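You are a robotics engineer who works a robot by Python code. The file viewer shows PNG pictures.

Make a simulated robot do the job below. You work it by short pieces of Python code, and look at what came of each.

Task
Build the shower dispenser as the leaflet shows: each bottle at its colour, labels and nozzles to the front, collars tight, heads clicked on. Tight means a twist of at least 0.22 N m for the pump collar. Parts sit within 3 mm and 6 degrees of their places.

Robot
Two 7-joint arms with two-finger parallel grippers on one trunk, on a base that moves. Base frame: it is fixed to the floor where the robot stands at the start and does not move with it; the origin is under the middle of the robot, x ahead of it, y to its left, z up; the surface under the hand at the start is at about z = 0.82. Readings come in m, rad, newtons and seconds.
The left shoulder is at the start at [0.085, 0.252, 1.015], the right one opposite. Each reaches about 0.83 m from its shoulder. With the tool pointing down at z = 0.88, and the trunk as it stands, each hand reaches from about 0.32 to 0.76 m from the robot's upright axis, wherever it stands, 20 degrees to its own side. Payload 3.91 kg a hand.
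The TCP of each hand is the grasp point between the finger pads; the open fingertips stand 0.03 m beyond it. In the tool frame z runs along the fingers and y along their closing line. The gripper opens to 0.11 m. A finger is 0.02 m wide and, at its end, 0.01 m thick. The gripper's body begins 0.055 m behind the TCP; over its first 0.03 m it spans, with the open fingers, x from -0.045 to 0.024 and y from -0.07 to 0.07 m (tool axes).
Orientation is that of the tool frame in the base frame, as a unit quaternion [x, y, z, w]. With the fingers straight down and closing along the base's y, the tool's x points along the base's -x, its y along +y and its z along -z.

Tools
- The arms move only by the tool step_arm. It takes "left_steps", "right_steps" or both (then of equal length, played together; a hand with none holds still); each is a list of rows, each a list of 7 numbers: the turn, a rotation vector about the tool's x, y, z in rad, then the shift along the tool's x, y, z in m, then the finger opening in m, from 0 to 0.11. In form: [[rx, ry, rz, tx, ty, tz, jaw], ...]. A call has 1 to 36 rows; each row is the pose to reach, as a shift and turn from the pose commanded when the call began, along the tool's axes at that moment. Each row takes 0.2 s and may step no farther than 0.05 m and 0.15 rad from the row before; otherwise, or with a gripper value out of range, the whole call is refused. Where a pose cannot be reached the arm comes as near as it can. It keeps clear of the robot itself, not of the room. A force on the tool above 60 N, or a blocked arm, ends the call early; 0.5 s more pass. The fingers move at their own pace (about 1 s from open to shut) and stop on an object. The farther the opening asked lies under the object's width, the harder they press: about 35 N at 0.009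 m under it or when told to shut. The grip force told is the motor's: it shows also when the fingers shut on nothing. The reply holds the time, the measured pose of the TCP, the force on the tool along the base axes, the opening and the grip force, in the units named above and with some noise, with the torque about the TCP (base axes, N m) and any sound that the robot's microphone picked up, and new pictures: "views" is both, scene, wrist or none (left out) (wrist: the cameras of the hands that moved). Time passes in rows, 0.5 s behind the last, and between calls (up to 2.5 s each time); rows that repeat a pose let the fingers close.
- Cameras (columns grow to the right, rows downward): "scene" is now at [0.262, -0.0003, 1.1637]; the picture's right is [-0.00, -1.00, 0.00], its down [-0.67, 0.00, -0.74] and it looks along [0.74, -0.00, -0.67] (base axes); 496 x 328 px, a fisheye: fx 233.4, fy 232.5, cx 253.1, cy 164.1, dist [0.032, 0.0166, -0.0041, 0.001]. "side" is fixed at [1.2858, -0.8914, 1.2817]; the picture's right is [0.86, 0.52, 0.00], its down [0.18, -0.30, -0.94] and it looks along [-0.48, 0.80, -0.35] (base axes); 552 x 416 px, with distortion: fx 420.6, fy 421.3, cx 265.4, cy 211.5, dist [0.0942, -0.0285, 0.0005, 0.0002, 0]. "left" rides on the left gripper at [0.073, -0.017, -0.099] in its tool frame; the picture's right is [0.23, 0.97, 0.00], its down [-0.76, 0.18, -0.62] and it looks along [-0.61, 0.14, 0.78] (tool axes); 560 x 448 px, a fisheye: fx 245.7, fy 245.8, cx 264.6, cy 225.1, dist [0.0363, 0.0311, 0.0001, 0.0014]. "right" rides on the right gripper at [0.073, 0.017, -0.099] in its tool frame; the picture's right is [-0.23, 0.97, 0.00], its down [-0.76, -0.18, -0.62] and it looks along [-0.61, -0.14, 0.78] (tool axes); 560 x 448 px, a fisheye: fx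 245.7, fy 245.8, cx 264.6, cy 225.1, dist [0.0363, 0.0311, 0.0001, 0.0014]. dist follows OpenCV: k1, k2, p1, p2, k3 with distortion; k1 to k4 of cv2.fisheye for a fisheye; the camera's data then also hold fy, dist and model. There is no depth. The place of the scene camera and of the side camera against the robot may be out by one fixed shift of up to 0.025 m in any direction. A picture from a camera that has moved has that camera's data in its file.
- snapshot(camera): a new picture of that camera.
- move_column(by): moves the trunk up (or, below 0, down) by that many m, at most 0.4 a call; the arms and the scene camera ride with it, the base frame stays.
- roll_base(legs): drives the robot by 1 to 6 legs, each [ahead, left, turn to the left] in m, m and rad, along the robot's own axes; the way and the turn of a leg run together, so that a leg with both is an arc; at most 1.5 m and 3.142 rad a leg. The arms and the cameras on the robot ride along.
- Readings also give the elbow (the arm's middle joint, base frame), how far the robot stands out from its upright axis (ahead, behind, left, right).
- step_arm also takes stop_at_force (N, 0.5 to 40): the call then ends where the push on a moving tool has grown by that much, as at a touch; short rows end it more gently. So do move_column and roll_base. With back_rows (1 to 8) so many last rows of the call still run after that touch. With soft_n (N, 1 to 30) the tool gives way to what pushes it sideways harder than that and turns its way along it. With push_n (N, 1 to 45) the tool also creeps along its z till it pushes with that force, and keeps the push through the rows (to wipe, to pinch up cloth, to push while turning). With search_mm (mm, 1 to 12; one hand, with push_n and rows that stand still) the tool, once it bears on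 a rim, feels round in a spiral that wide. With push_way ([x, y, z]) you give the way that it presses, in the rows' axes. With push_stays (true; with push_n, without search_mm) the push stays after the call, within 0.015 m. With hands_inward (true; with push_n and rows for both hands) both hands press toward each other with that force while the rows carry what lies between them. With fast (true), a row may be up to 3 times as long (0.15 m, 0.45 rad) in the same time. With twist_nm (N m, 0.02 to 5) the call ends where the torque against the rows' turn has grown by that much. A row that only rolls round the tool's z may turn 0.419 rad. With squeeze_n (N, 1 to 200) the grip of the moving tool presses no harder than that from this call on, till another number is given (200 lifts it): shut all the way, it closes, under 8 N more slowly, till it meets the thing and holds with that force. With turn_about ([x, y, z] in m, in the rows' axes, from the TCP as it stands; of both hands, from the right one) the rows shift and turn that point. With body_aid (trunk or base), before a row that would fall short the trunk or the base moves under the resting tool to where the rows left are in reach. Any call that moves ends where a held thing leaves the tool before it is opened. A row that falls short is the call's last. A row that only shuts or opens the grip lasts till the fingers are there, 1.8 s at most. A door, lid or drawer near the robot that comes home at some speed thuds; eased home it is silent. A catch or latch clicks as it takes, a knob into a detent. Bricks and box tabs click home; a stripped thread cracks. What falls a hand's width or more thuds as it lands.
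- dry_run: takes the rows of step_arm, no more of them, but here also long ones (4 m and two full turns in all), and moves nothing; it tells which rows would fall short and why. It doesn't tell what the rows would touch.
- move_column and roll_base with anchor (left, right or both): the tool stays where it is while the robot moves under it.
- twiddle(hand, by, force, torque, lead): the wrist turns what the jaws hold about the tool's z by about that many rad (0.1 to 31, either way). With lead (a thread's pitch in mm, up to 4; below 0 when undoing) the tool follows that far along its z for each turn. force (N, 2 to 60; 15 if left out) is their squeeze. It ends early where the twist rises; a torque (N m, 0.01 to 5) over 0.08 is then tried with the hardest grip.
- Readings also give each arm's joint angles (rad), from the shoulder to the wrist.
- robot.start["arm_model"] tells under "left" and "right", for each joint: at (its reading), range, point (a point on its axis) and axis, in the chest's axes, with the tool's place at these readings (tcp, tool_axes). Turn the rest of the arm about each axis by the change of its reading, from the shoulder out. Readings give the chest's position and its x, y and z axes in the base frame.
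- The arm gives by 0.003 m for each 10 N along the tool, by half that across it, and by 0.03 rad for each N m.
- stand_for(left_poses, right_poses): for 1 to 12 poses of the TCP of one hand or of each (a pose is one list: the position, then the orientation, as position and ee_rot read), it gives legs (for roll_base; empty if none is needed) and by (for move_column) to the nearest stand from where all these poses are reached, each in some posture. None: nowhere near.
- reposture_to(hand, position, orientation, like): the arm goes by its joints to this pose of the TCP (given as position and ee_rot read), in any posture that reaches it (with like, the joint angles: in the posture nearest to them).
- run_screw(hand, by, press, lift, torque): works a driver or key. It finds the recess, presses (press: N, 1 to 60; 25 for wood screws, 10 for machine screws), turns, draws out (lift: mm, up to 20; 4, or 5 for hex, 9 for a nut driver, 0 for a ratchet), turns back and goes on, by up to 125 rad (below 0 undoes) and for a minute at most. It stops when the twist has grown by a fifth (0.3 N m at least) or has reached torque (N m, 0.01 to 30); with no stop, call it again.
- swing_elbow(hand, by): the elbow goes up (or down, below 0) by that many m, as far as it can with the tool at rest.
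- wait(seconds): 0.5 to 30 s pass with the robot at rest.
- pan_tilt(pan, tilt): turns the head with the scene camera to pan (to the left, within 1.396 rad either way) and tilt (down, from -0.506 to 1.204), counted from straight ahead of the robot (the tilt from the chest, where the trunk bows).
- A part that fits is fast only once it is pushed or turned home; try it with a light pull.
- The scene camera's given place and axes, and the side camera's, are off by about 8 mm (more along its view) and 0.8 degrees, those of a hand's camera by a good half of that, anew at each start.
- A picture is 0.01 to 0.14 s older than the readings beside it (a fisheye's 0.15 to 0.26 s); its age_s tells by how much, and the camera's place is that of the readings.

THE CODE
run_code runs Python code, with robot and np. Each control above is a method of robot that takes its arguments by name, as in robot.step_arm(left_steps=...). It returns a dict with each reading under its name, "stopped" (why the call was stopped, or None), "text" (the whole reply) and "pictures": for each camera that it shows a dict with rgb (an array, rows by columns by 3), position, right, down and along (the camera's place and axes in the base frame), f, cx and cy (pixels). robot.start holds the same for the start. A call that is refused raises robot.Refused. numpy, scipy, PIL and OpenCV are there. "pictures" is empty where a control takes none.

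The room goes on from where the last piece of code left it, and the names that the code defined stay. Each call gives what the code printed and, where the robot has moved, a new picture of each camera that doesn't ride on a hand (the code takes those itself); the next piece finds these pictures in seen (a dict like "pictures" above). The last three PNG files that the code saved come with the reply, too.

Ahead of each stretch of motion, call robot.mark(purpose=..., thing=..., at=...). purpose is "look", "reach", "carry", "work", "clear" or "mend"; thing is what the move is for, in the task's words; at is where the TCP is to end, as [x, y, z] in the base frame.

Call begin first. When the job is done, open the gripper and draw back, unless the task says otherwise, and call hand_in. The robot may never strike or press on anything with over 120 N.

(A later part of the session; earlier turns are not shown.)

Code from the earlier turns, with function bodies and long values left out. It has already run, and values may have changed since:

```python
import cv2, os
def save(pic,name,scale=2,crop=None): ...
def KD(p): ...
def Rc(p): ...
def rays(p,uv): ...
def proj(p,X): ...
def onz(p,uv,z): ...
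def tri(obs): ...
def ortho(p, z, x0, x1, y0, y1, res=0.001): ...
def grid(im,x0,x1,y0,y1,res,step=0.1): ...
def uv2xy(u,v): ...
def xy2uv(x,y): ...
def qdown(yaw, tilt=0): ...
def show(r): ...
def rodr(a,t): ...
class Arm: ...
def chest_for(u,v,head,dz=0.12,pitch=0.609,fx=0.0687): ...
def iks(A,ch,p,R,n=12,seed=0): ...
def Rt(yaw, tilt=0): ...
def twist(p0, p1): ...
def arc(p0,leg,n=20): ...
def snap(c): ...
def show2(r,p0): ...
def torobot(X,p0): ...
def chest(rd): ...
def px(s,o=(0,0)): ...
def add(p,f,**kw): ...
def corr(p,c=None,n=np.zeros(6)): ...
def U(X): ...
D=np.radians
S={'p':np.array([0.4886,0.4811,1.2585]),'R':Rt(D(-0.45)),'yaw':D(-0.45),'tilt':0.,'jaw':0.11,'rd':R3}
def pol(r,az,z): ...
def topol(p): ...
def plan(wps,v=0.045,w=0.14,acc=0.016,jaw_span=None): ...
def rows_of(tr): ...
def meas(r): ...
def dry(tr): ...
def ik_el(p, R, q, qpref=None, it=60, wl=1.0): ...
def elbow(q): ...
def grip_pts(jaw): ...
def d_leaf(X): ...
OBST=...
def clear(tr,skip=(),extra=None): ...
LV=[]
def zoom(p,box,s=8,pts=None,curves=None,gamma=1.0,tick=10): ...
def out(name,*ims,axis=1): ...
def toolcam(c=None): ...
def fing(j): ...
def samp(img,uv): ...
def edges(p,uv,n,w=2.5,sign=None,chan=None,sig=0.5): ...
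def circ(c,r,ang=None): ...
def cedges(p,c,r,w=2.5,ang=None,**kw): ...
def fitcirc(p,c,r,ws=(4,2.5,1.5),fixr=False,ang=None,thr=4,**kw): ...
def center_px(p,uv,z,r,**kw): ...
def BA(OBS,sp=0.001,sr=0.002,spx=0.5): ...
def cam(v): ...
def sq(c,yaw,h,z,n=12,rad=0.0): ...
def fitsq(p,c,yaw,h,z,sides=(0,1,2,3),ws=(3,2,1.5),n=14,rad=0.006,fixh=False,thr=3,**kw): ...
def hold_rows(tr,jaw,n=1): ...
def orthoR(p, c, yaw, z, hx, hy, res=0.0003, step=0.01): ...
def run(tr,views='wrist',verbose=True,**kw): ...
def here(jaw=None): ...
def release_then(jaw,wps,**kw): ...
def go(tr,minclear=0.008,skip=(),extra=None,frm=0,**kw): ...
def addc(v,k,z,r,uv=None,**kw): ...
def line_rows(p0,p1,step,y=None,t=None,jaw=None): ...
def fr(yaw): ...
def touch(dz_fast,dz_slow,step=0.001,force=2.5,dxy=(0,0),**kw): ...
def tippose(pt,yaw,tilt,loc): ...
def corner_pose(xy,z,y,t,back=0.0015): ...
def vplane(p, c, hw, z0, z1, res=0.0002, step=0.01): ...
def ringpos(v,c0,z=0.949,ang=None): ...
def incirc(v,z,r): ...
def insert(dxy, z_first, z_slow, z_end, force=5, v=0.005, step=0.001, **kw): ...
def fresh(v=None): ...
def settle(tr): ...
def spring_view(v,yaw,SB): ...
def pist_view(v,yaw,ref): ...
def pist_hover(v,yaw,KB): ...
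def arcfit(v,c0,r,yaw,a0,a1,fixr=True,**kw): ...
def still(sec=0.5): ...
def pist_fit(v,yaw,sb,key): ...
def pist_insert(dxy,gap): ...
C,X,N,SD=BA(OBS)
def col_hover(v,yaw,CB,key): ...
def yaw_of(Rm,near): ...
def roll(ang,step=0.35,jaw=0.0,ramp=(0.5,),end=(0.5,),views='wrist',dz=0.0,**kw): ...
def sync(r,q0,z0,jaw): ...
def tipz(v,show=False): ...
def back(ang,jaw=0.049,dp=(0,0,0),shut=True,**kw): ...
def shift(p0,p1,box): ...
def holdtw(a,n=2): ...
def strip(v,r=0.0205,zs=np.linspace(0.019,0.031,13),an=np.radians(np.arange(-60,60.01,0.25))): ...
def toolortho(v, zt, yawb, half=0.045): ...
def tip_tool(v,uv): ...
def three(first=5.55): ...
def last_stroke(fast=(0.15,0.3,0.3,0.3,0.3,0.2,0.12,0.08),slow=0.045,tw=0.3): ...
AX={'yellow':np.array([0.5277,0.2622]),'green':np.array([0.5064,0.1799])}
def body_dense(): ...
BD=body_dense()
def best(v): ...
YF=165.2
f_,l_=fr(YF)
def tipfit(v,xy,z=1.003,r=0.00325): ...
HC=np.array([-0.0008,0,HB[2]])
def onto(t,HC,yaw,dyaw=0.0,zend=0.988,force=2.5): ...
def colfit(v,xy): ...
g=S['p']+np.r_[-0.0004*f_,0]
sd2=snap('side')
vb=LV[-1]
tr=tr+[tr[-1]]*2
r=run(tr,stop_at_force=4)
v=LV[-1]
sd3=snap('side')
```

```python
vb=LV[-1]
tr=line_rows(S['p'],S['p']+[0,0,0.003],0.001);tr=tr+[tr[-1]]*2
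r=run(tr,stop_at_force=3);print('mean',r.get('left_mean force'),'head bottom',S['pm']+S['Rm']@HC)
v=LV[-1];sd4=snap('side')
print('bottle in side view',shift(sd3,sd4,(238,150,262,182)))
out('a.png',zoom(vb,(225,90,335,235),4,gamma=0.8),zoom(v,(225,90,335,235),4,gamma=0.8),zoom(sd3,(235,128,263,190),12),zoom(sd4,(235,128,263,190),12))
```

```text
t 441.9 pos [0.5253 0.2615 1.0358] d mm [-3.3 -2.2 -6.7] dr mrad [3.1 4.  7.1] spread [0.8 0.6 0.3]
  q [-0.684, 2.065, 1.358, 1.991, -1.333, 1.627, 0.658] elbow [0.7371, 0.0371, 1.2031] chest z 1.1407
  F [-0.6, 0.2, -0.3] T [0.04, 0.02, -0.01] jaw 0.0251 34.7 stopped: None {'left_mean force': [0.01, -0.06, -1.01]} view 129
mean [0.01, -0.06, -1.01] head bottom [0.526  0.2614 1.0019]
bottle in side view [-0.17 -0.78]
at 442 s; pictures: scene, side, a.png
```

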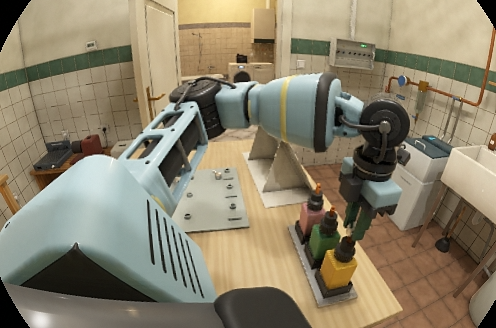

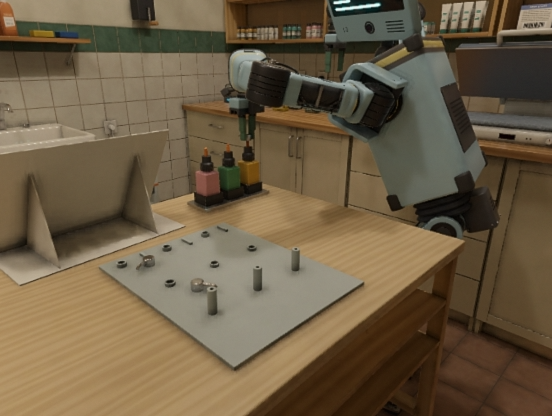

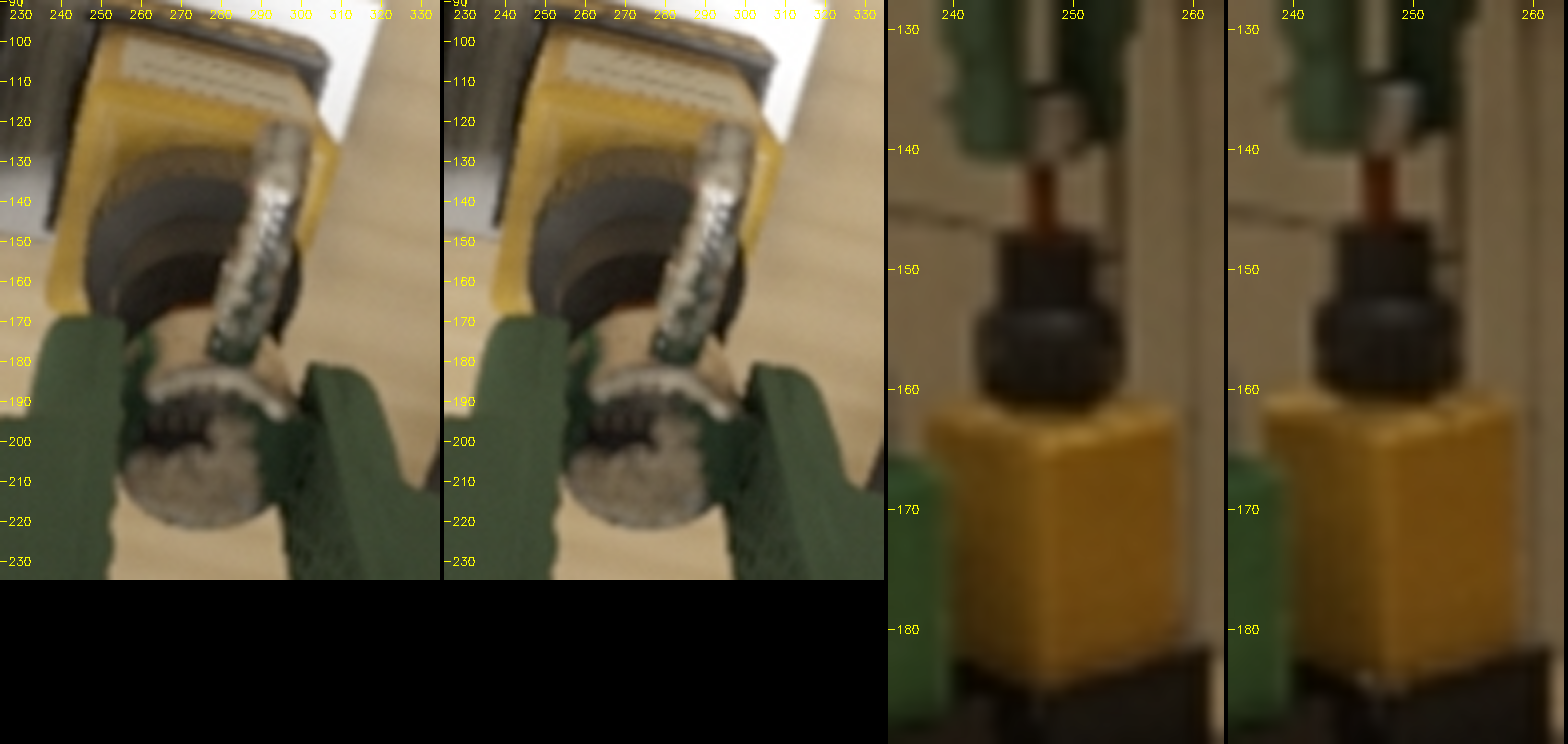

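```python
tr=plan([(S['p']-[0,0,0.0065],YF,0,0)],v=0.002,acc=0.002)
r=run(tr,stop_at_force=5);print('head bottom',S['pm']+S['Rm']@HC)
sd5=snap('side');print('bottle vs before the pull',shift(sd2,sd5,(238,150,262,182)))
p0=S['p'].copy();b=np.array([-0.003,-0.002,-0.007])
for key,yaw,ts in (('h3',280.3,(10,13,16,19,22)),('h2',197.6,(0,3,6)),('h2',215,(0,4,8))):
    for t in ts:
        gp=tippose(np.r_[X[key][:2],0.8275+0.003+0.01*np.sin(D(t))],yaw,t,[0,0,0.03])
        tr=[(p0+[0,0,0.05],S['R'],0.05,S['yaw'],0),(pol(0.48,230,1.03),Rt(D(yaw-40),0),0.05,0,0),(gp-b+[0,0,0.035],Rt(D(yaw),D(t)),0.05,0,0),(gp-b,Rt(D(yaw),D(t)),0.05,0,0)]
        q,e=ik_el(gp,Rt(D(yaw),D(t)),[-0.607,1.299,1.117,0.552,-1.639,1.468,0.281+D(yaw-268)])
        print(key,yaw,t,dry(tr)[:130],np.round(q,2),round(e,4))
out('a.png',orthoR(cam(LV[48]),X['h3'],280.3,0.8275,0.05,0.05,0.00018,0.01),orthoR(cam(LV[59]),X['h3'],280.3,0.8275,0.05,0.05,0.00018,0.01),orthoR(cam(LV[89]),X['h2'],197.6,0.8275,0.05,0.05,0.00018,0.01))
```

```text
t 443.4 pos [0.5264 0.2612 1.0303] d mm [-2.3 -2.5 -5.6] dr mrad [3.  5.2 6.1] spread [0.8 0.9 0.9]
  q [-0.689, 2.063, 1.349, 2.0, -1.344, 1.614, 0.661] elbow [0.7389, 0.0361, 1.1982] chest z 1.1407
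  F [-0.3, -0.7, -1.5] T [-0.03, -0.01, 0.01] jaw 0.0251 35.3 stopped: None  view 130
head bottom [0.527  0.2611 0.9965]
bottle vs before the pull [0.05 0.1 ]
h3 280.3 10 left hand would fall short: row 4 (row 4: joint 1 at its end (1 is at the shoulder); short by 0.024 m and 0.0 rad; the last pose i [-1.15  2.03  0.15  0.13 -0.12  1.22  0.67] 0.0056
h3 280.3 13 every row is in reach [-1.    2.    0.13  0.36 -0.39  1.08  0.76] 0.0001
h3 280.3 16 every row is in reach [-0.81  1.95  0.18  0.56 -0.72  0.99  0.91] 0.0001
h3 280.3 19 every row is in reach [-0.7   1.91  0.2   0.68 -0.96  0.95  1.05] 0.0
h3 280.3 22 every row is in reach [-0.62  1.87  0.22  0.77 -1.15  0.93  1.17] 0.0001
h2 197.6 0 left hand would fall short: row 3, 4 (row 3: joint 1 at its end (1 is at the shoulder); short by 0.009 m and 0.017 rad; the last p [-1.15  1.76  0.01  0.24  0.05  1.3  -1.08] 0.009
h2 197.6 3 left hand would fall short: row 4 (row 4: joint 1 at its end (1 is at the shoulder); short by 0.012 m and 0.0 rad; the last pose i [ 0.97  1.42 -0.39  0.19 -1.66  1.42 -1.  ] 0.0045
h2 197.6 6 every row is in reach [ 0.89  1.43 -0.38  0.19 -1.55  1.39 -1.02] 0.0004
h2 215 0 left hand would fall short: row 3, 4 (row 3: joint 1 at its end (1 is at the shoulder); short by 0.009 m and 0.017 rad; the last p [-1.15  1.76  0.01  0.24  0.05  1.3  -0.78] 0.009
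h2 215 4 every row is in reach [ 0.82  1.43 -0.29  0.24 -1.61  1.4  -0.67] 0.0004
h2 215 8 every row is in reach [-0.28  1.4   0.72  0.55 -1.53  1.32 -0.53] 0.0
at 443 s; pictures: scene, side, a.png
```

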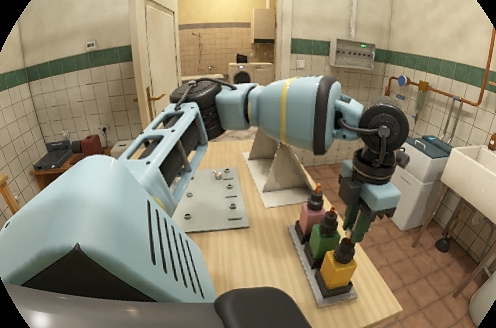

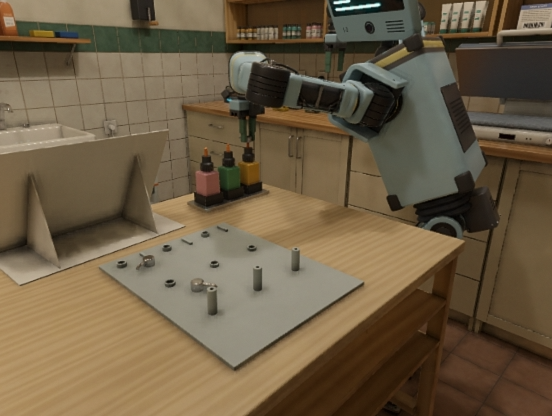

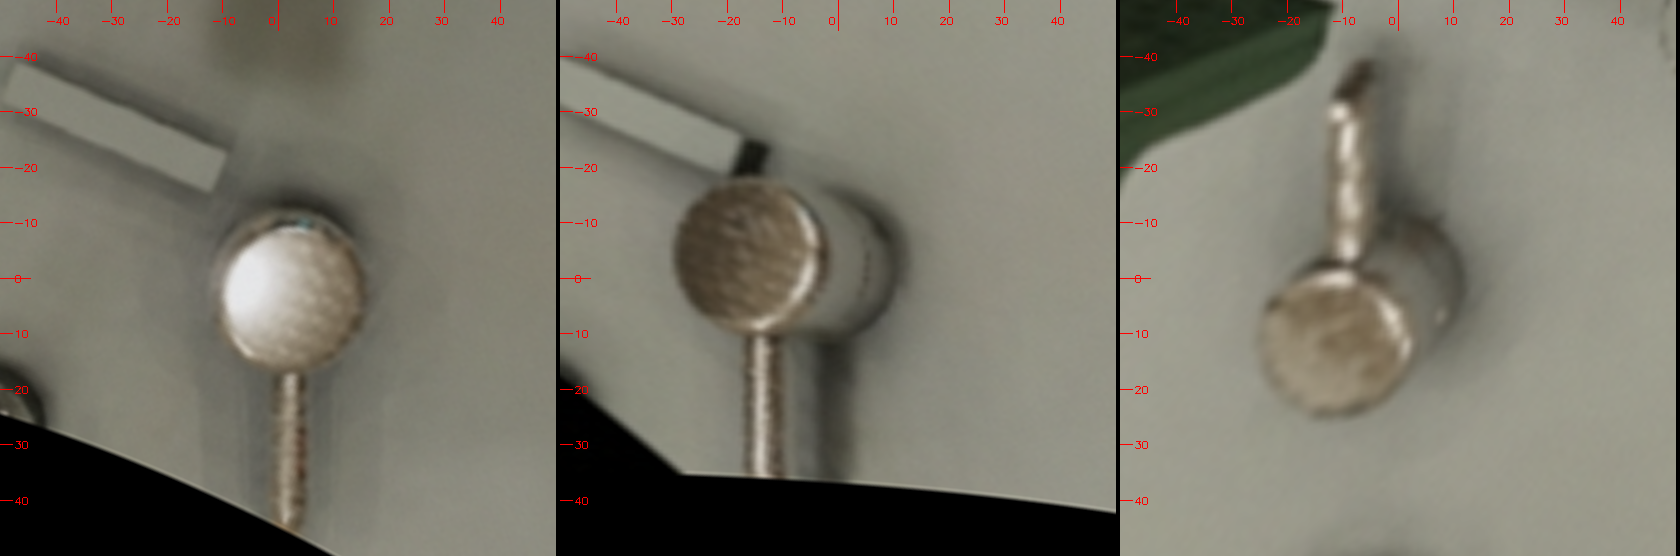

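```python
OBST['Hy']=(AX['yellow'],0.013,1.014);OBST['Ny']=(AX['yellow']+0.03*f_,0.014,1.012)
YH=280.3;TH3=18;axh=Rt(D(YH),D(TH3))[:,2];b=np.array([-0.002,-0.001,-0.0065])
gp=tippose(np.r_[X['h3'][:2]+0.0015*fr(YH)[0],0.8275+0.003+0.01*np.sin(D(TH3))],YH,TH3,[0,0,0.03])
hov=gp-b-0.03*axh+[0,0,0.002]
wps=[(p0+[0,0,0.022],YF,0,0.046),(p0+[0.022,-0.014,0.04],170,0,0.046),(np.array([0.635,0.07,1.05]),208,5,0.046),(np.array([0.655,-0.14,0.985]),252,13,0.046),(hov+[0.002,0.03,0.032],276,17,0.046),(hov,YH,TH3,0.046)]
tr=release_then(0.046,wps)
robot.mark(purpose='reach',thing='pump head',at=[float(x) for x in gp])
print(dry(tr+[(gp-b,Rt(D(YH),D(TH3)),0.046,0,0)]),clear([(gp,Rt(D(YH),D(TH3)),0.046,0,0)],extra=BD))
r=go(tr,minclear=0.006,extra=BD)
v=still();pc=cam(v)
out('a.png',zoom(v,(215,70,335,215),6,curves=[proj(pc,circ(X['h3'],0.013)),proj(pc,circ(np.r_[X['h3'][:2],0.8275],0.013))],gamma=0.8),orthoR(pc,X['h3']+np.r_[0.014*fr(YH)[0],0],YH,0.8446,0.035,0.03,0.0001,0.005),zoom(snap('side'),(230,120,268,168),12))
```

```text
every row is in reach {'tray': (0.005, 0), 'h3': (0.012, 0), 'z3': (0.029, 0), 'leaf': (0.061, 0), 'h2': (0.113, 0)}
21 rows; every row is in reach {'Hy': (0.01, 0), 'Ny': (0.016, 1), 'Py': (0.018, 0), 'Cy': (0.028, 0), 'h3': (0.029, 20)}
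t 448.2 pos [ 0.6286 -0.2815  0.8922] d mm [-0.1 -0.8 -6.9] dr mrad [4.4 3.8 2.5] spread [0.7 0.8 1.1]
  q [-0.84, 1.723, 0.935, 0.766, -1.552, 1.197, 1.147] elbow [0.8327, -0.0116, 1.1342] chest z 1.1409
  F [-0.4, -0.1, -0.4] T [0.01, 0.0, -0.01] jaw 0.0462 0.1 stopped: None  view 131
settle: px [-1.1956  0.0714] mm [-0.   0.1  0. ] t 448.8 F [0.04, -0.25, -0.21]
at 449 s; pictures: scene, side, a.png
```

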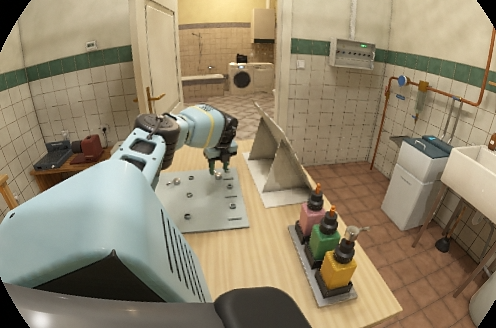

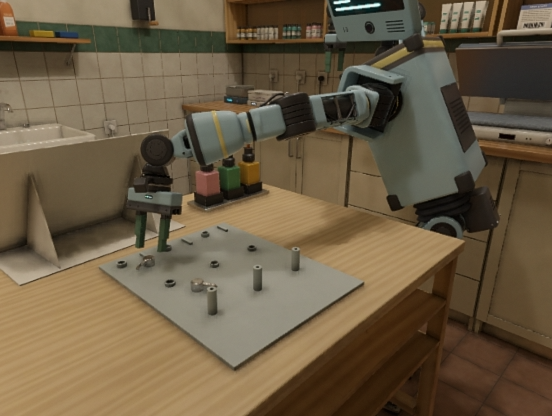

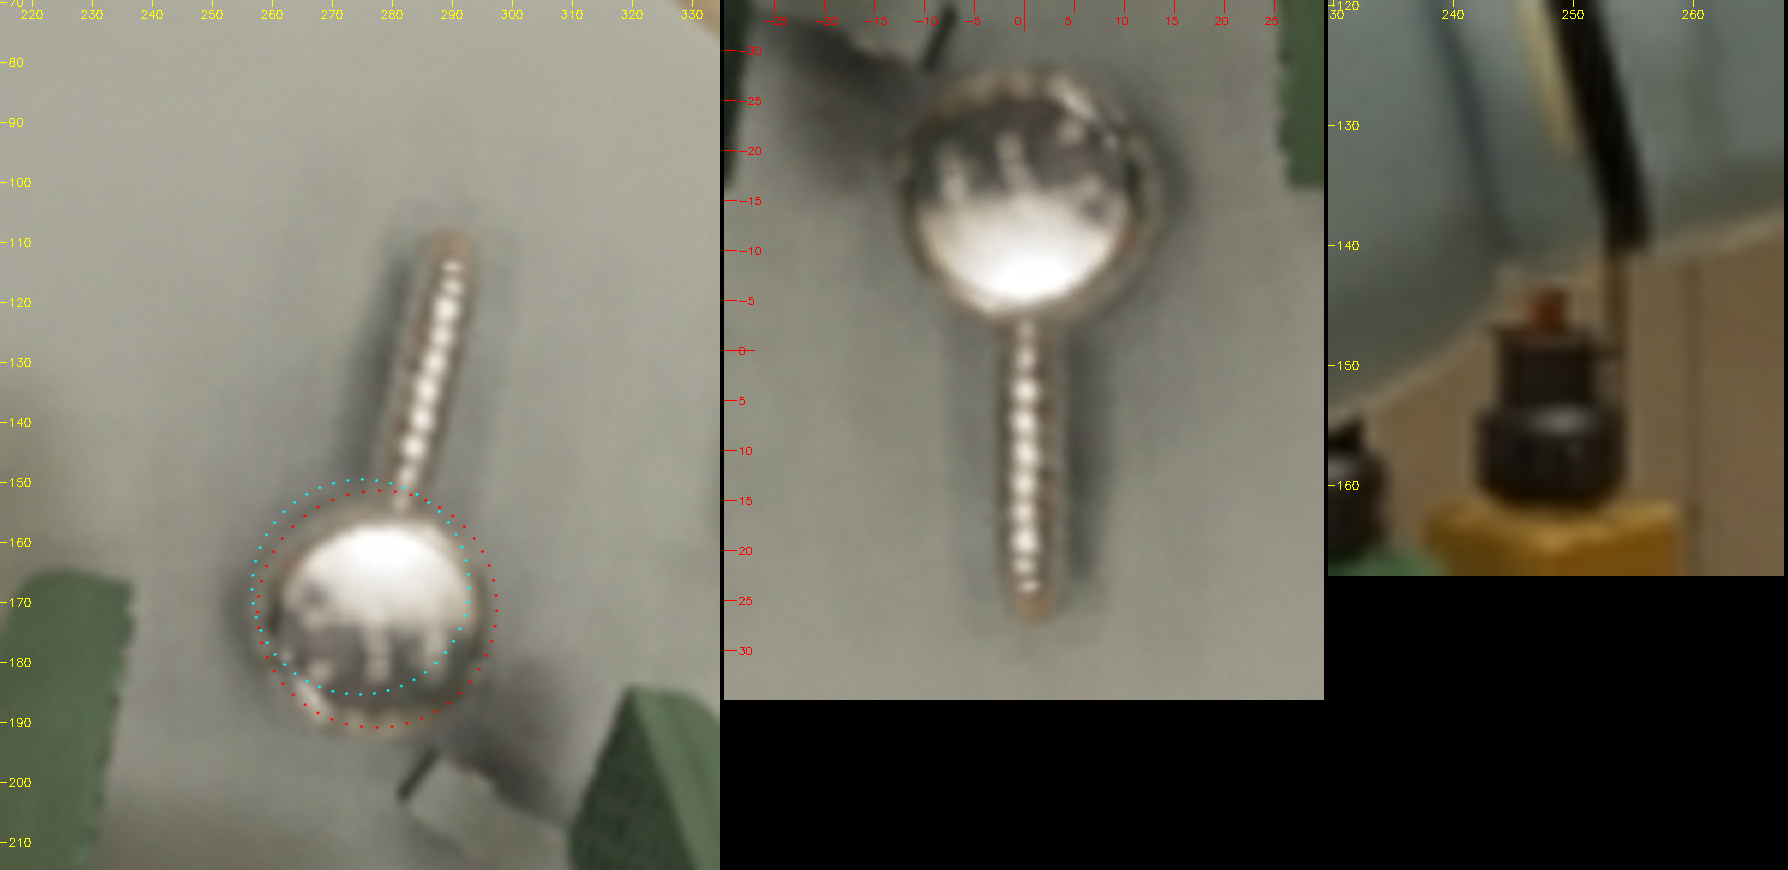

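```python
H3=X['h3'][:2]-0.0015*fr(YH)[0]+0.0001*fr(YH)[1]
gp=tippose(np.r_[H3+0.0015*fr(YH)[0],0.8275+0.0038+0.01*np.sin(D(TH3))],YH,TH3,[0,0,0.03])
g=gp-S['bias']
tr=plan([(g-0.016*axh+[0,0,0.001],YH,TH3,0.045),(g,YH,TH3,0.044)],v=0.012,acc=0.008)
tr=hold_rows(tr,0.0)
r=go(tr,minclear=0.003,skip=('h3','z3'),squeeze_n=200)
v=LV[-1];pc=cam(v);VH3=v
hb=np.r_[H3,0.8275];print(v['Rm'].T@(hb-v['pm']))
out('a.png',zoom(v,(225,85,335,235),6,curves=[proj(pc,circ(hb+[0,0,0.0165],0.013)),proj(pc,circ(hb,0.013))],gamma=0.8),orthoR(pc,hb+np.r_[0.014*fr(YH)[0],0],YH,0.8446,0.035,0.03,0.0001,0.005))
```

```text
6 rows; every row is in reach {'tray': (0.012, 4), 'leaf': (0.06, 1), 'h2': (0.115, 4), 'z2': (0.152, 5), 'post3': (0.19, 4)}
t 450.6 pos [ 0.6289 -0.2893  0.863 ] d mm [ 0.6 -0.7 -6.8] dr mrad [4.3 2.3 4.1] spread [0.9 1.4 0.7]
  q [-0.899, 1.808, 0.744, 0.644, -1.297, 1.079, 1.075] elbow [0.8056, -0.0018, 1.128] chest z 1.1399
  F [-0.7, -0.5, -0.2] T [0.04, 0.03, -0.03] jaw 0.0249 35.1 stopped: None  view 133
[-0.0035  0.0007  0.0361]
at 451 s; pictures: scene, side, a.png
```

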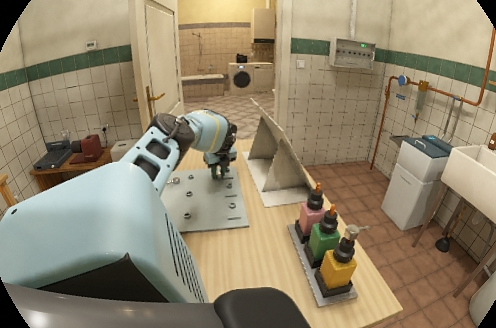

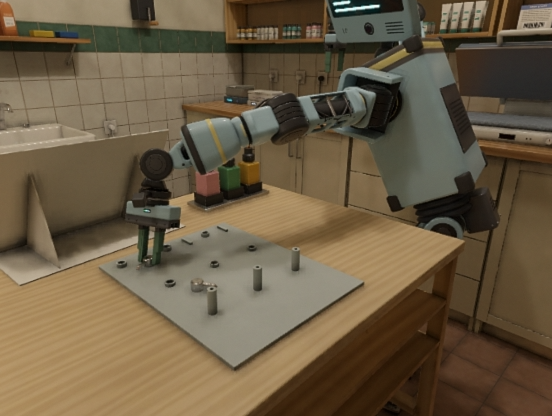

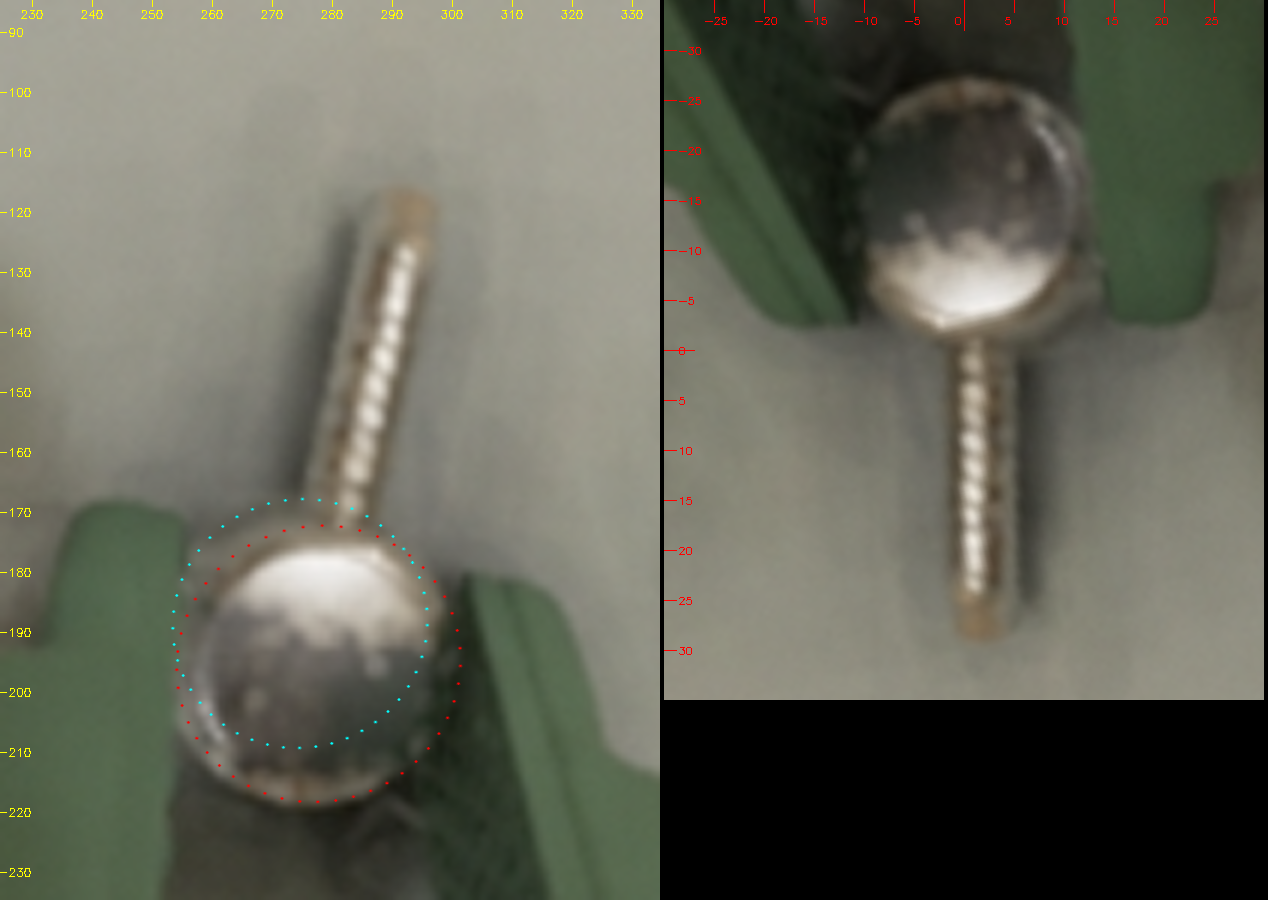

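```python
OBST.pop('h3',None);OBST.pop('z3',None)
HC=np.array([-0.0038,0.0,0.0362]);Rl=Rt(0,D(TH3))
def headpts(HC,tilt,naz=0):
    Rl=Rt(0,D(tilt));n=np.array([np.cos(D(naz)),np.sin(D(naz)),0])
    W=[[0.013*np.cos(a),0.013*np.sin(a),0] for a in np.arange(0,6.28,0.785)]+[x*n+[0,0,0.007] for x in (0.02,0.03,0.043)]+[[0,0,0]]
    return HC+np.array(W)@Rl
HEAD=headpts(HC,TH3)
b=np.array([-0.002,-0.002,-0.005]);p0=S['p'].copy()
pre=tippose(np.r_[AX['pink']-0.014*f_+0.015*l_,1.012],YF,TH3,HC)-b
wps=[(p0+[0,0.003,0.025],YH,TH3,0),(p0+[0.006,0.03,0.07],274,TH3,0),(np.array([0.645,-0.11,1.015]),232,TH3,0),(np.array([0.595,0.02,1.056]),190,TH3,0),(pre+[0.028,-0.016,0.005],169,TH3,0),(pre,YF,TH3,0)]
tr=plan(wps)
robot.mark(purpose='carry',thing='pump head',at=[float(x) for x in tippose(np.r_[AX['pink'],0.995],YF,TH3,HC)])
r=go(tr,minclear=0.006,extra=np.r_[HEAD,BD],frm=2)
v=still();pc=cam(v);va=v
tip=np.r_[AX['pink'],1.003];uv=proj(pc,tip)[0];print(uv)
hb=v['pm']+v['Rm']@HC
out('a.png',zoom(v,(240,110,340,230),7,curves=[proj(pc,circ(tip,0.00325)),proj(pc,circ(tip-[0,0,0.0255],0.0145)),proj(pc,circ(hb,0.013)),proj(pc,circ(hb+[0,0,0.0165],0.013))],gamma=0.8),tipfit(v,AX['pink']))
out('b.png',zoom(snap('side'),(185,120,268,175),16))
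```

```text
20 rows; every row is in reach {'Pp': (0.014, 17), 'Cp': (0.039, 17), 'leaf': (0.067, 9), 'tray': (0.072, 0), 'Cg': (0.076, 17)}
t 455.0 pos [0.5009 0.078  1.0461] d mm [-1.9 -1.8 -6.5] dr mrad [8.7 4.9 7.6] spread [0.9 1.2 0.4]
  q [-0.361, 1.681, 1.049, 1.81, -1.471, 1.44, 0.098] elbow [0.8519, -0.0122, 1.1658] chest z 1.1433
  F [-0.1, 0.8, 0.2] T [0.01, 0.0, 0.01] jaw 0.0249 35.1 stopped: None  view 134
settle: px [-0.1842  0.6526] mm [-0.  -0.3 -0.3] t 455.5 F [-0.5, 0.16, -0.06]
[299.6886 170.4265]
at 456 s; pictures: scene, side, a.png, b.png
```

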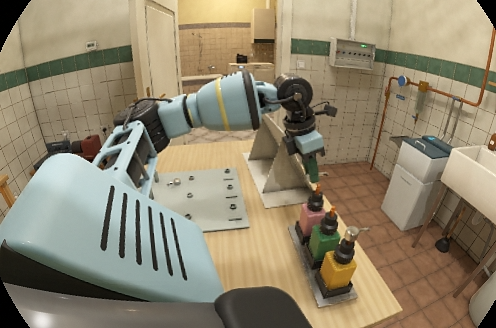

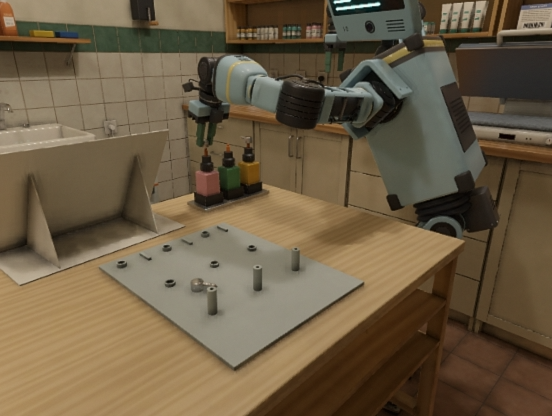

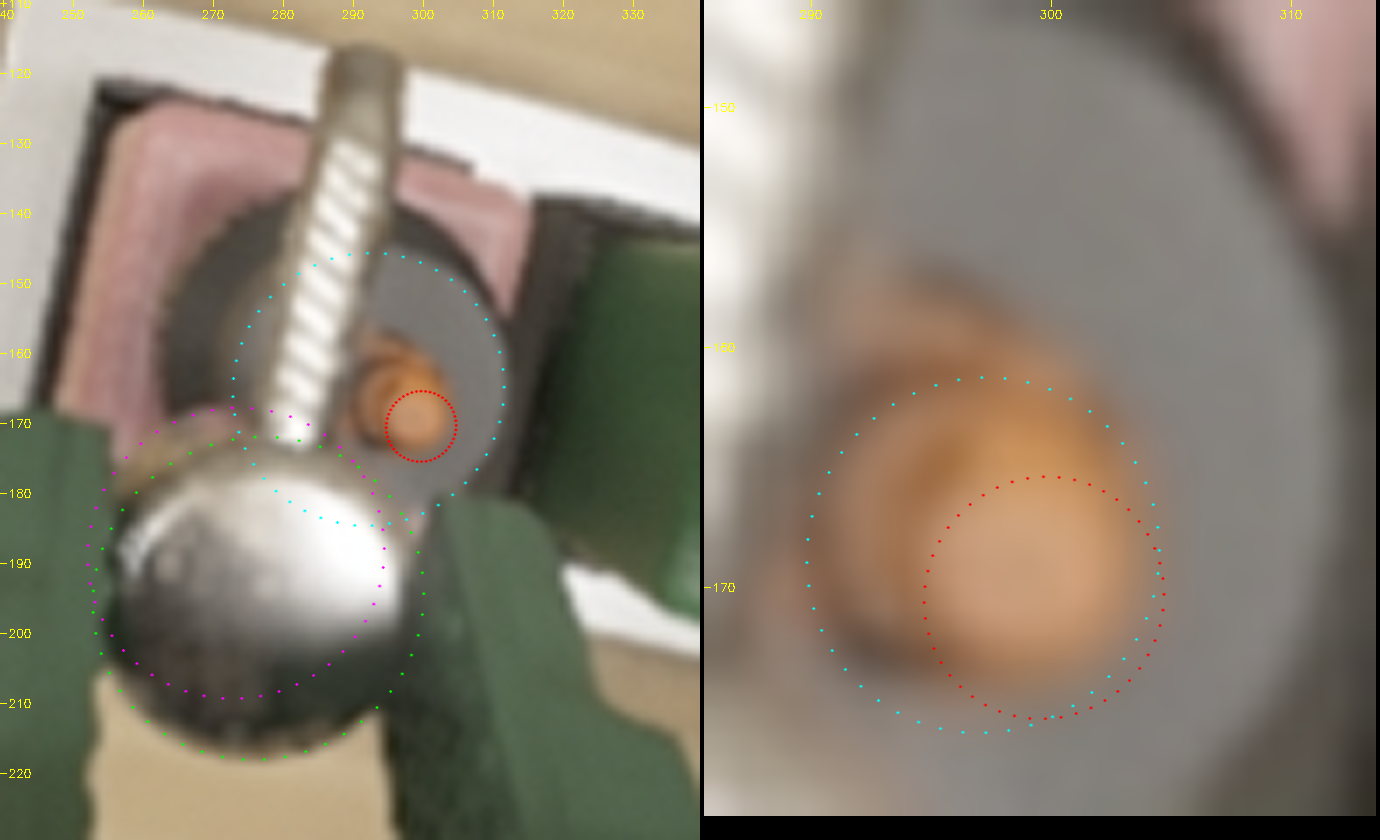

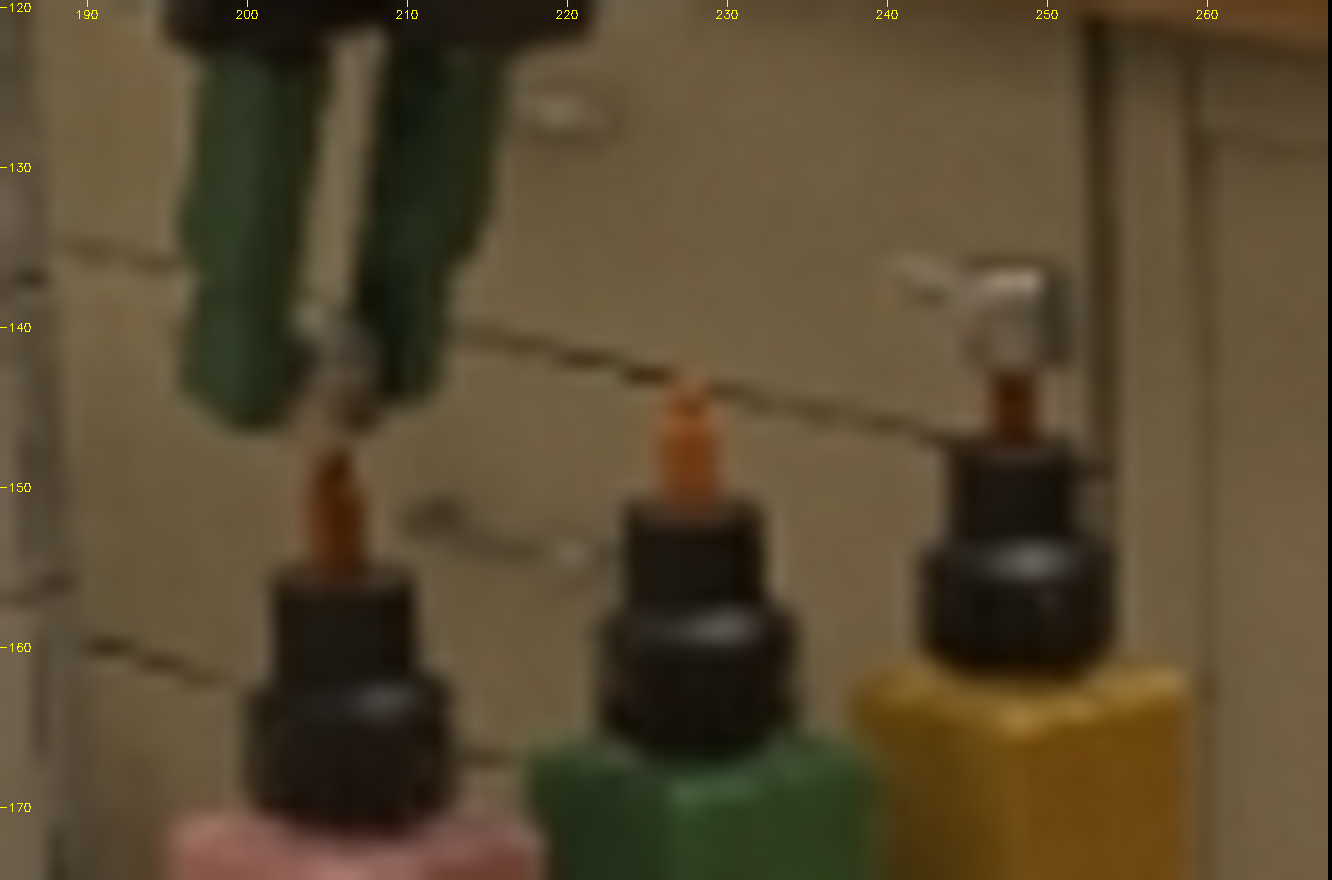

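```python
t3=onz(cam(va),[(299.0,169.3)],1.003)[0];print(t3)
r=onto(t3,HC,YF,zend=0.994)
v=still()
ims=[orthoR(cam(w),np.r_[t3[:2],0.926]+np.r_[0.008*f_,0],YF,0.926,0.03,0.036,0.00009,0.005) for w in (va,v)]
out('a.png',*ims)
hb=v['pm']+v['Rm']@HC;print('head - tip',(hb-t3)[:2]@np.array(fr(YF)).T,hb[2])
def flow_ortho(w0,w1,c,z,box):
    res=0.0002;A=[cv2.cvtColor(orthoR(cam(w),c,YF,z,0.04,0.04,res,0),cv2.COLOR_RGB2GRAY) for w in (w0,w1)]
    f0,f1,l0,l1=[int(round((x+0.04)/res)) for x in box];T=A[0][f0:f1,l0:l1];m=15
    M=cv2.matchTemplate(A[1][f0-m:f1+m,l0-m:l1+m],T,cv2.TM_CCOEFF_NORMED);i,j=np.unravel_index(M.argmax(),M.shape);return (i-m)*res,(j-m)*res,M.max()
print('shoulder corner shift',flow_ortho(va,v,np.r_[t3[:2],0.926],0.926,(0.018,0.032,0.018,0.032)))
```

```text
[0.4831 0.0974 1.003 ]
shift [-0.0103  0.0175  0.    ]
t 459.1 pos [0.4915 0.094  1.0371] d mm [-1.  -3.3  0.7] dr mrad [8.  4.8 8.1] spread [0.3 0.6 0.6]
  q [-0.403, 1.719, 1.058, 1.822, -1.473, 1.396, 0.143] elbow [0.8396, -0.008, 1.17] chest z 1.1422
  F [0.0, 0.0, 0.8] T [0.0, 0.02, 0.03] jaw 0.0249 35.3 stopped: stopped in row 15 (left hand): the force on the tool changed by as much as was asked; the commanded pose now lies on the row's line, as far along as the tool got  view 136
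head bottom [0.484  0.0961 1.0015]
settle: px [-0.0224 -0.1075] mm [-0.2  0.2  0.1] t 459.6 F [-0.45, 0.22, 0.69]
head - tip [-0.001   0.0009] 1.0016313220073214
shoulder corner shift (np.float64(0.0022), np.float64(-0.0022), np.float32(0.8883231))
at 460 s; pictures: scene, side, a.png
```

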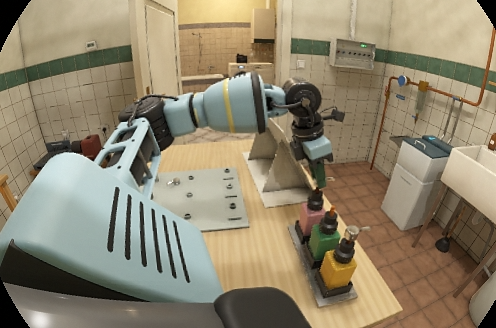

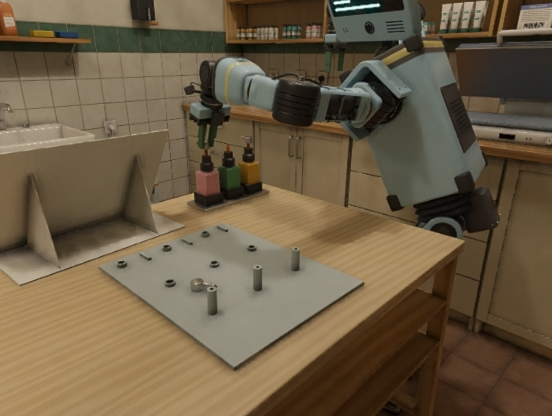

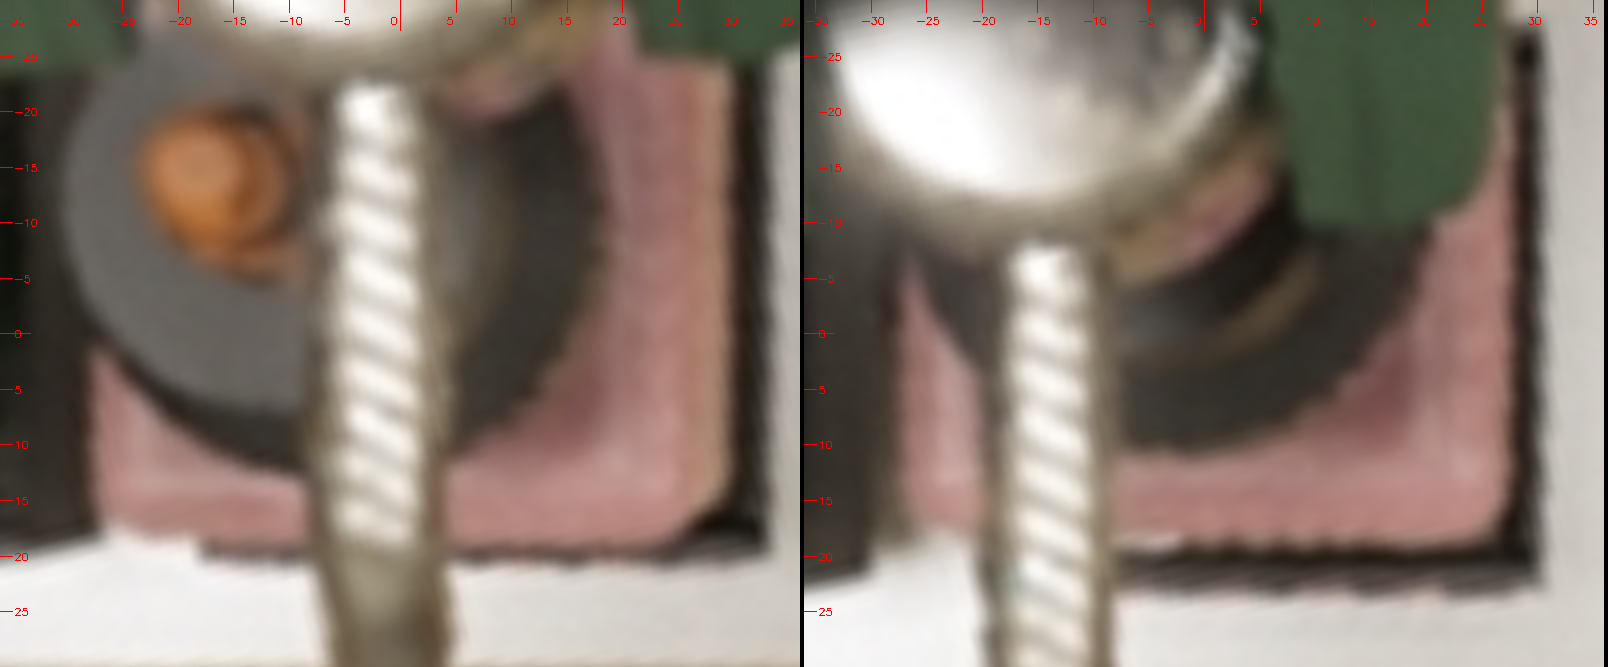

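```python
robot.mark(purpose='work',thing='pump head',at=[float(x) for x in S['pm']-[0,0,0.008]])
g=S['p']+np.r_[0.0006*f_-0.0001*l_,0]
tr=line_rows(S['p'],g,0.001)+line_rows(g,g-[0,0,0.028],0.00125)
r=run(tr,stop_at_force=25)
print('head bottom',S['pm']+S['Rm']@HC,'heard',r.get('heard'))
v=LV[-1];sd2=snap('side')
out('a.png',zoom(v,(225,100,335,235),6,gamma=0.8),zoom(sd2,(188,128,226,176),14))
```

```text
t 464.4 pos [0.4898 0.0952 1.0295] d mm [-2.2 -2.3 13.6] dr mrad [ 7.8 15.   7.9] spread [0.6 0.5 0.6]
  q [-0.401, 1.719, 1.033, 1.827, -1.484, 1.365, 0.147] elbow [0.8394, -0.0097, 1.1657] chest z 1.1408
  F [0.5, -0.7, 3.9] T [-0.03, 0.02, -0.04] jaw 0.0249 34.7 stopped: stopped in row 21 (left hand): the force on the tool changed by as much as was asked; the commanded pose now lies on the row's line, as far along as the tool got {'heard': 'snap'} view 138
head bottom [0.4819 0.0974 0.994 ] heard snap
at 464 s; pictures: scene, side, a.png
```

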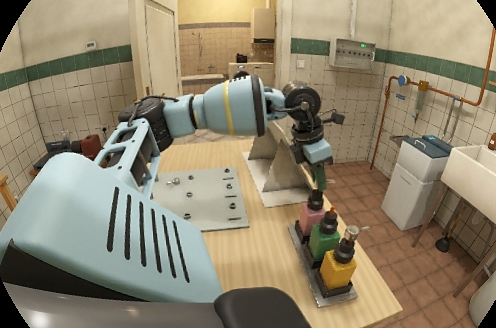

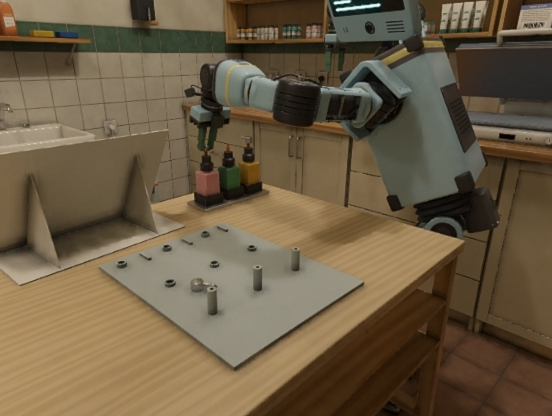

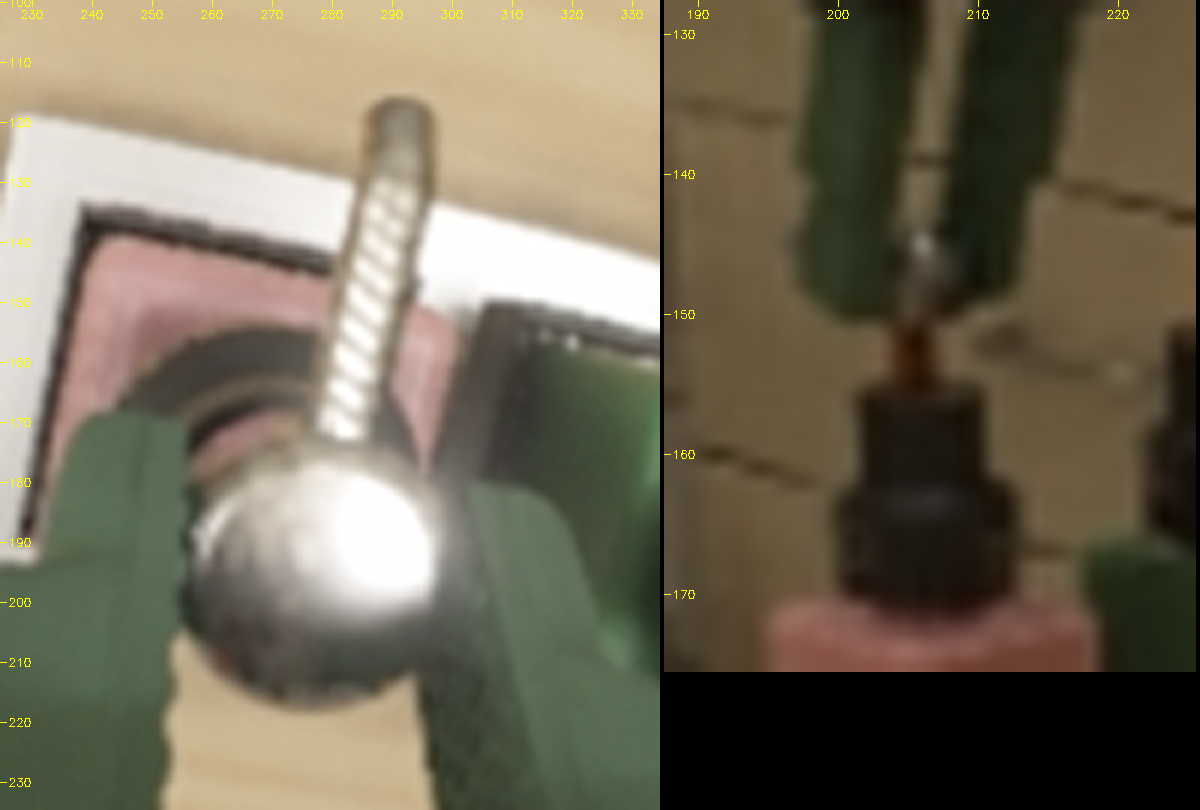

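```python
tr=plan([(S['p']+[0,0,0.0105],YF,TH3,0)],v=0.002,acc=0.002)
r=run(tr,stop_at_force=8);print('head bottom',S['pm']+S['Rm']@HC)
sd3=snap('side');print('bottle in side view',shift(sd2,sd3,(194,160,220,190)))
out('a.png',zoom(sd2,(190,135,222,200),11),zoom(sd3,(190,135,222,200),11))
```

```text
t 466.0 pos [0.4902 0.0953 1.0375] d mm [-1.8 -2.2 -9.3] dr mrad [4.2 6.1 6.9] spread [0.1 0.7 0.6]
  q [-0.384, 1.726, 1.037, 1.82, -1.473, 1.393, 0.145] elbow [0.8402, -0.0108, 1.1689] chest z 1.1415
  F [0.0, -0.5, -1.4] T [-0.03, -0.02, 0.01] jaw 0.0249 35.3 stopped: None  view 139
head bottom [0.4826 0.0973 1.0019]
bottle in side view [-0.15 -0.84]
at 466 s; pictures: scene, side, a.png
```

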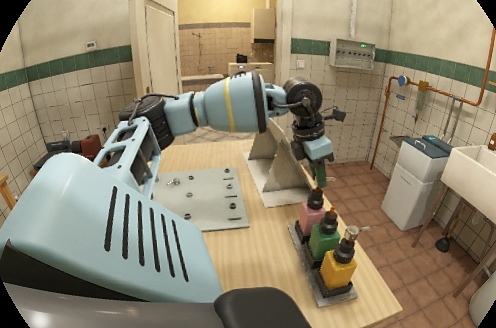

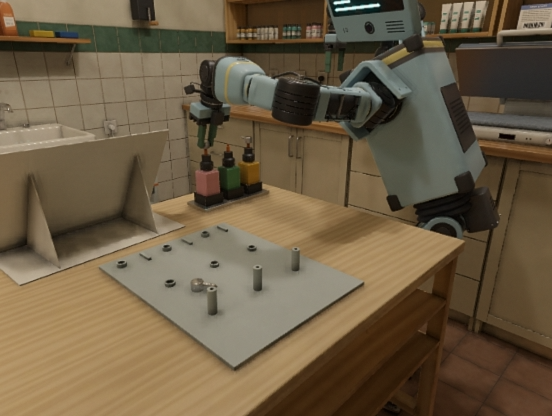

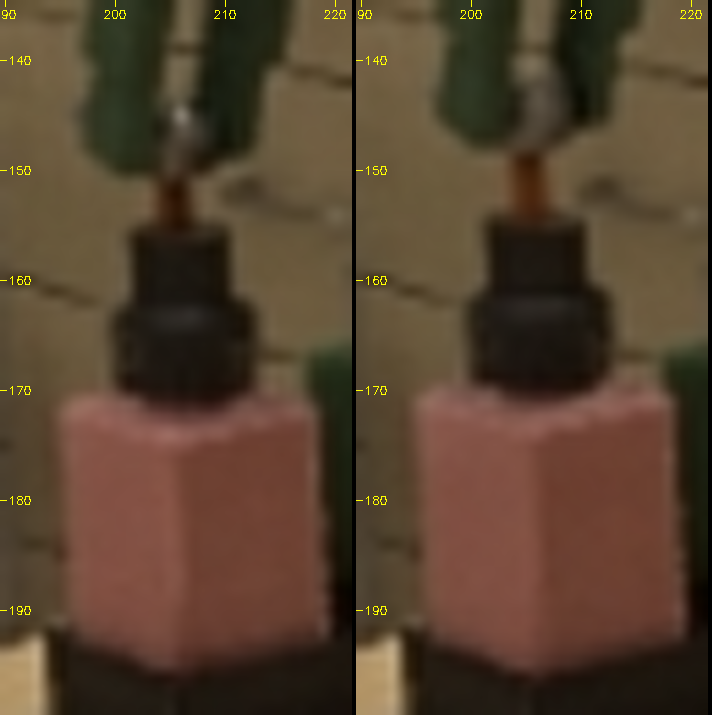

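```python
tr=plan([(S['p']-[0,0,0.0065],YF,TH3,0)],v=0.002,acc=0.002)
r=run(tr,stop_at_force=5);print('head bottom',S['pm']+S['Rm']@HC)
sd5=snap('side');print('bottle vs before the pull',shift(sd2,sd5,(194,160,220,190)))
ims=[]
for i in (123,135,len(LV)-1):
    w=LV[i];pc=cam(w);uv=proj(pc,np.r_[AX['green'],0.99])[0];u0,v0=int(uv[0]),int(uv[1]);print(i,uv)
    ims.append(zoom(w,(u0-32,v0-32,u0+32,v0+28),9,curves=[proj(pc,circ(np.r_[AX['green'],1.003],0.00325)),proj(pc,circ(np.r_[AX['green'],0.978],0.0145))],gamma=0.7))
out('a.png',*ims)
```

```text
t 467.4 pos [0.49   0.0953 1.0314] d mm [-1.9 -2.2 -8.8] dr mrad [4.9 5.4 6.8] spread [0.8 0.3 0.2]
  q [-0.393, 1.724, 1.028, 1.824, -1.478, 1.377, 0.147] elbow [0.8397, -0.0098, 1.1698] chest z 1.1415
  F [1.3, -0.2, -0.3] T [0.02, 0.01, 0.02] jaw 0.0249 35.2 stopped: None  view 140
head bottom [0.4825 0.0973 0.9959]
bottle vs before the pull [-0.02 -0.04]
123 [171.2637 134.3463]
135 [396.0982 195.1343]
140 [385.4435 215.1669]
at 467 s; pictures: scene, side, a.png
```

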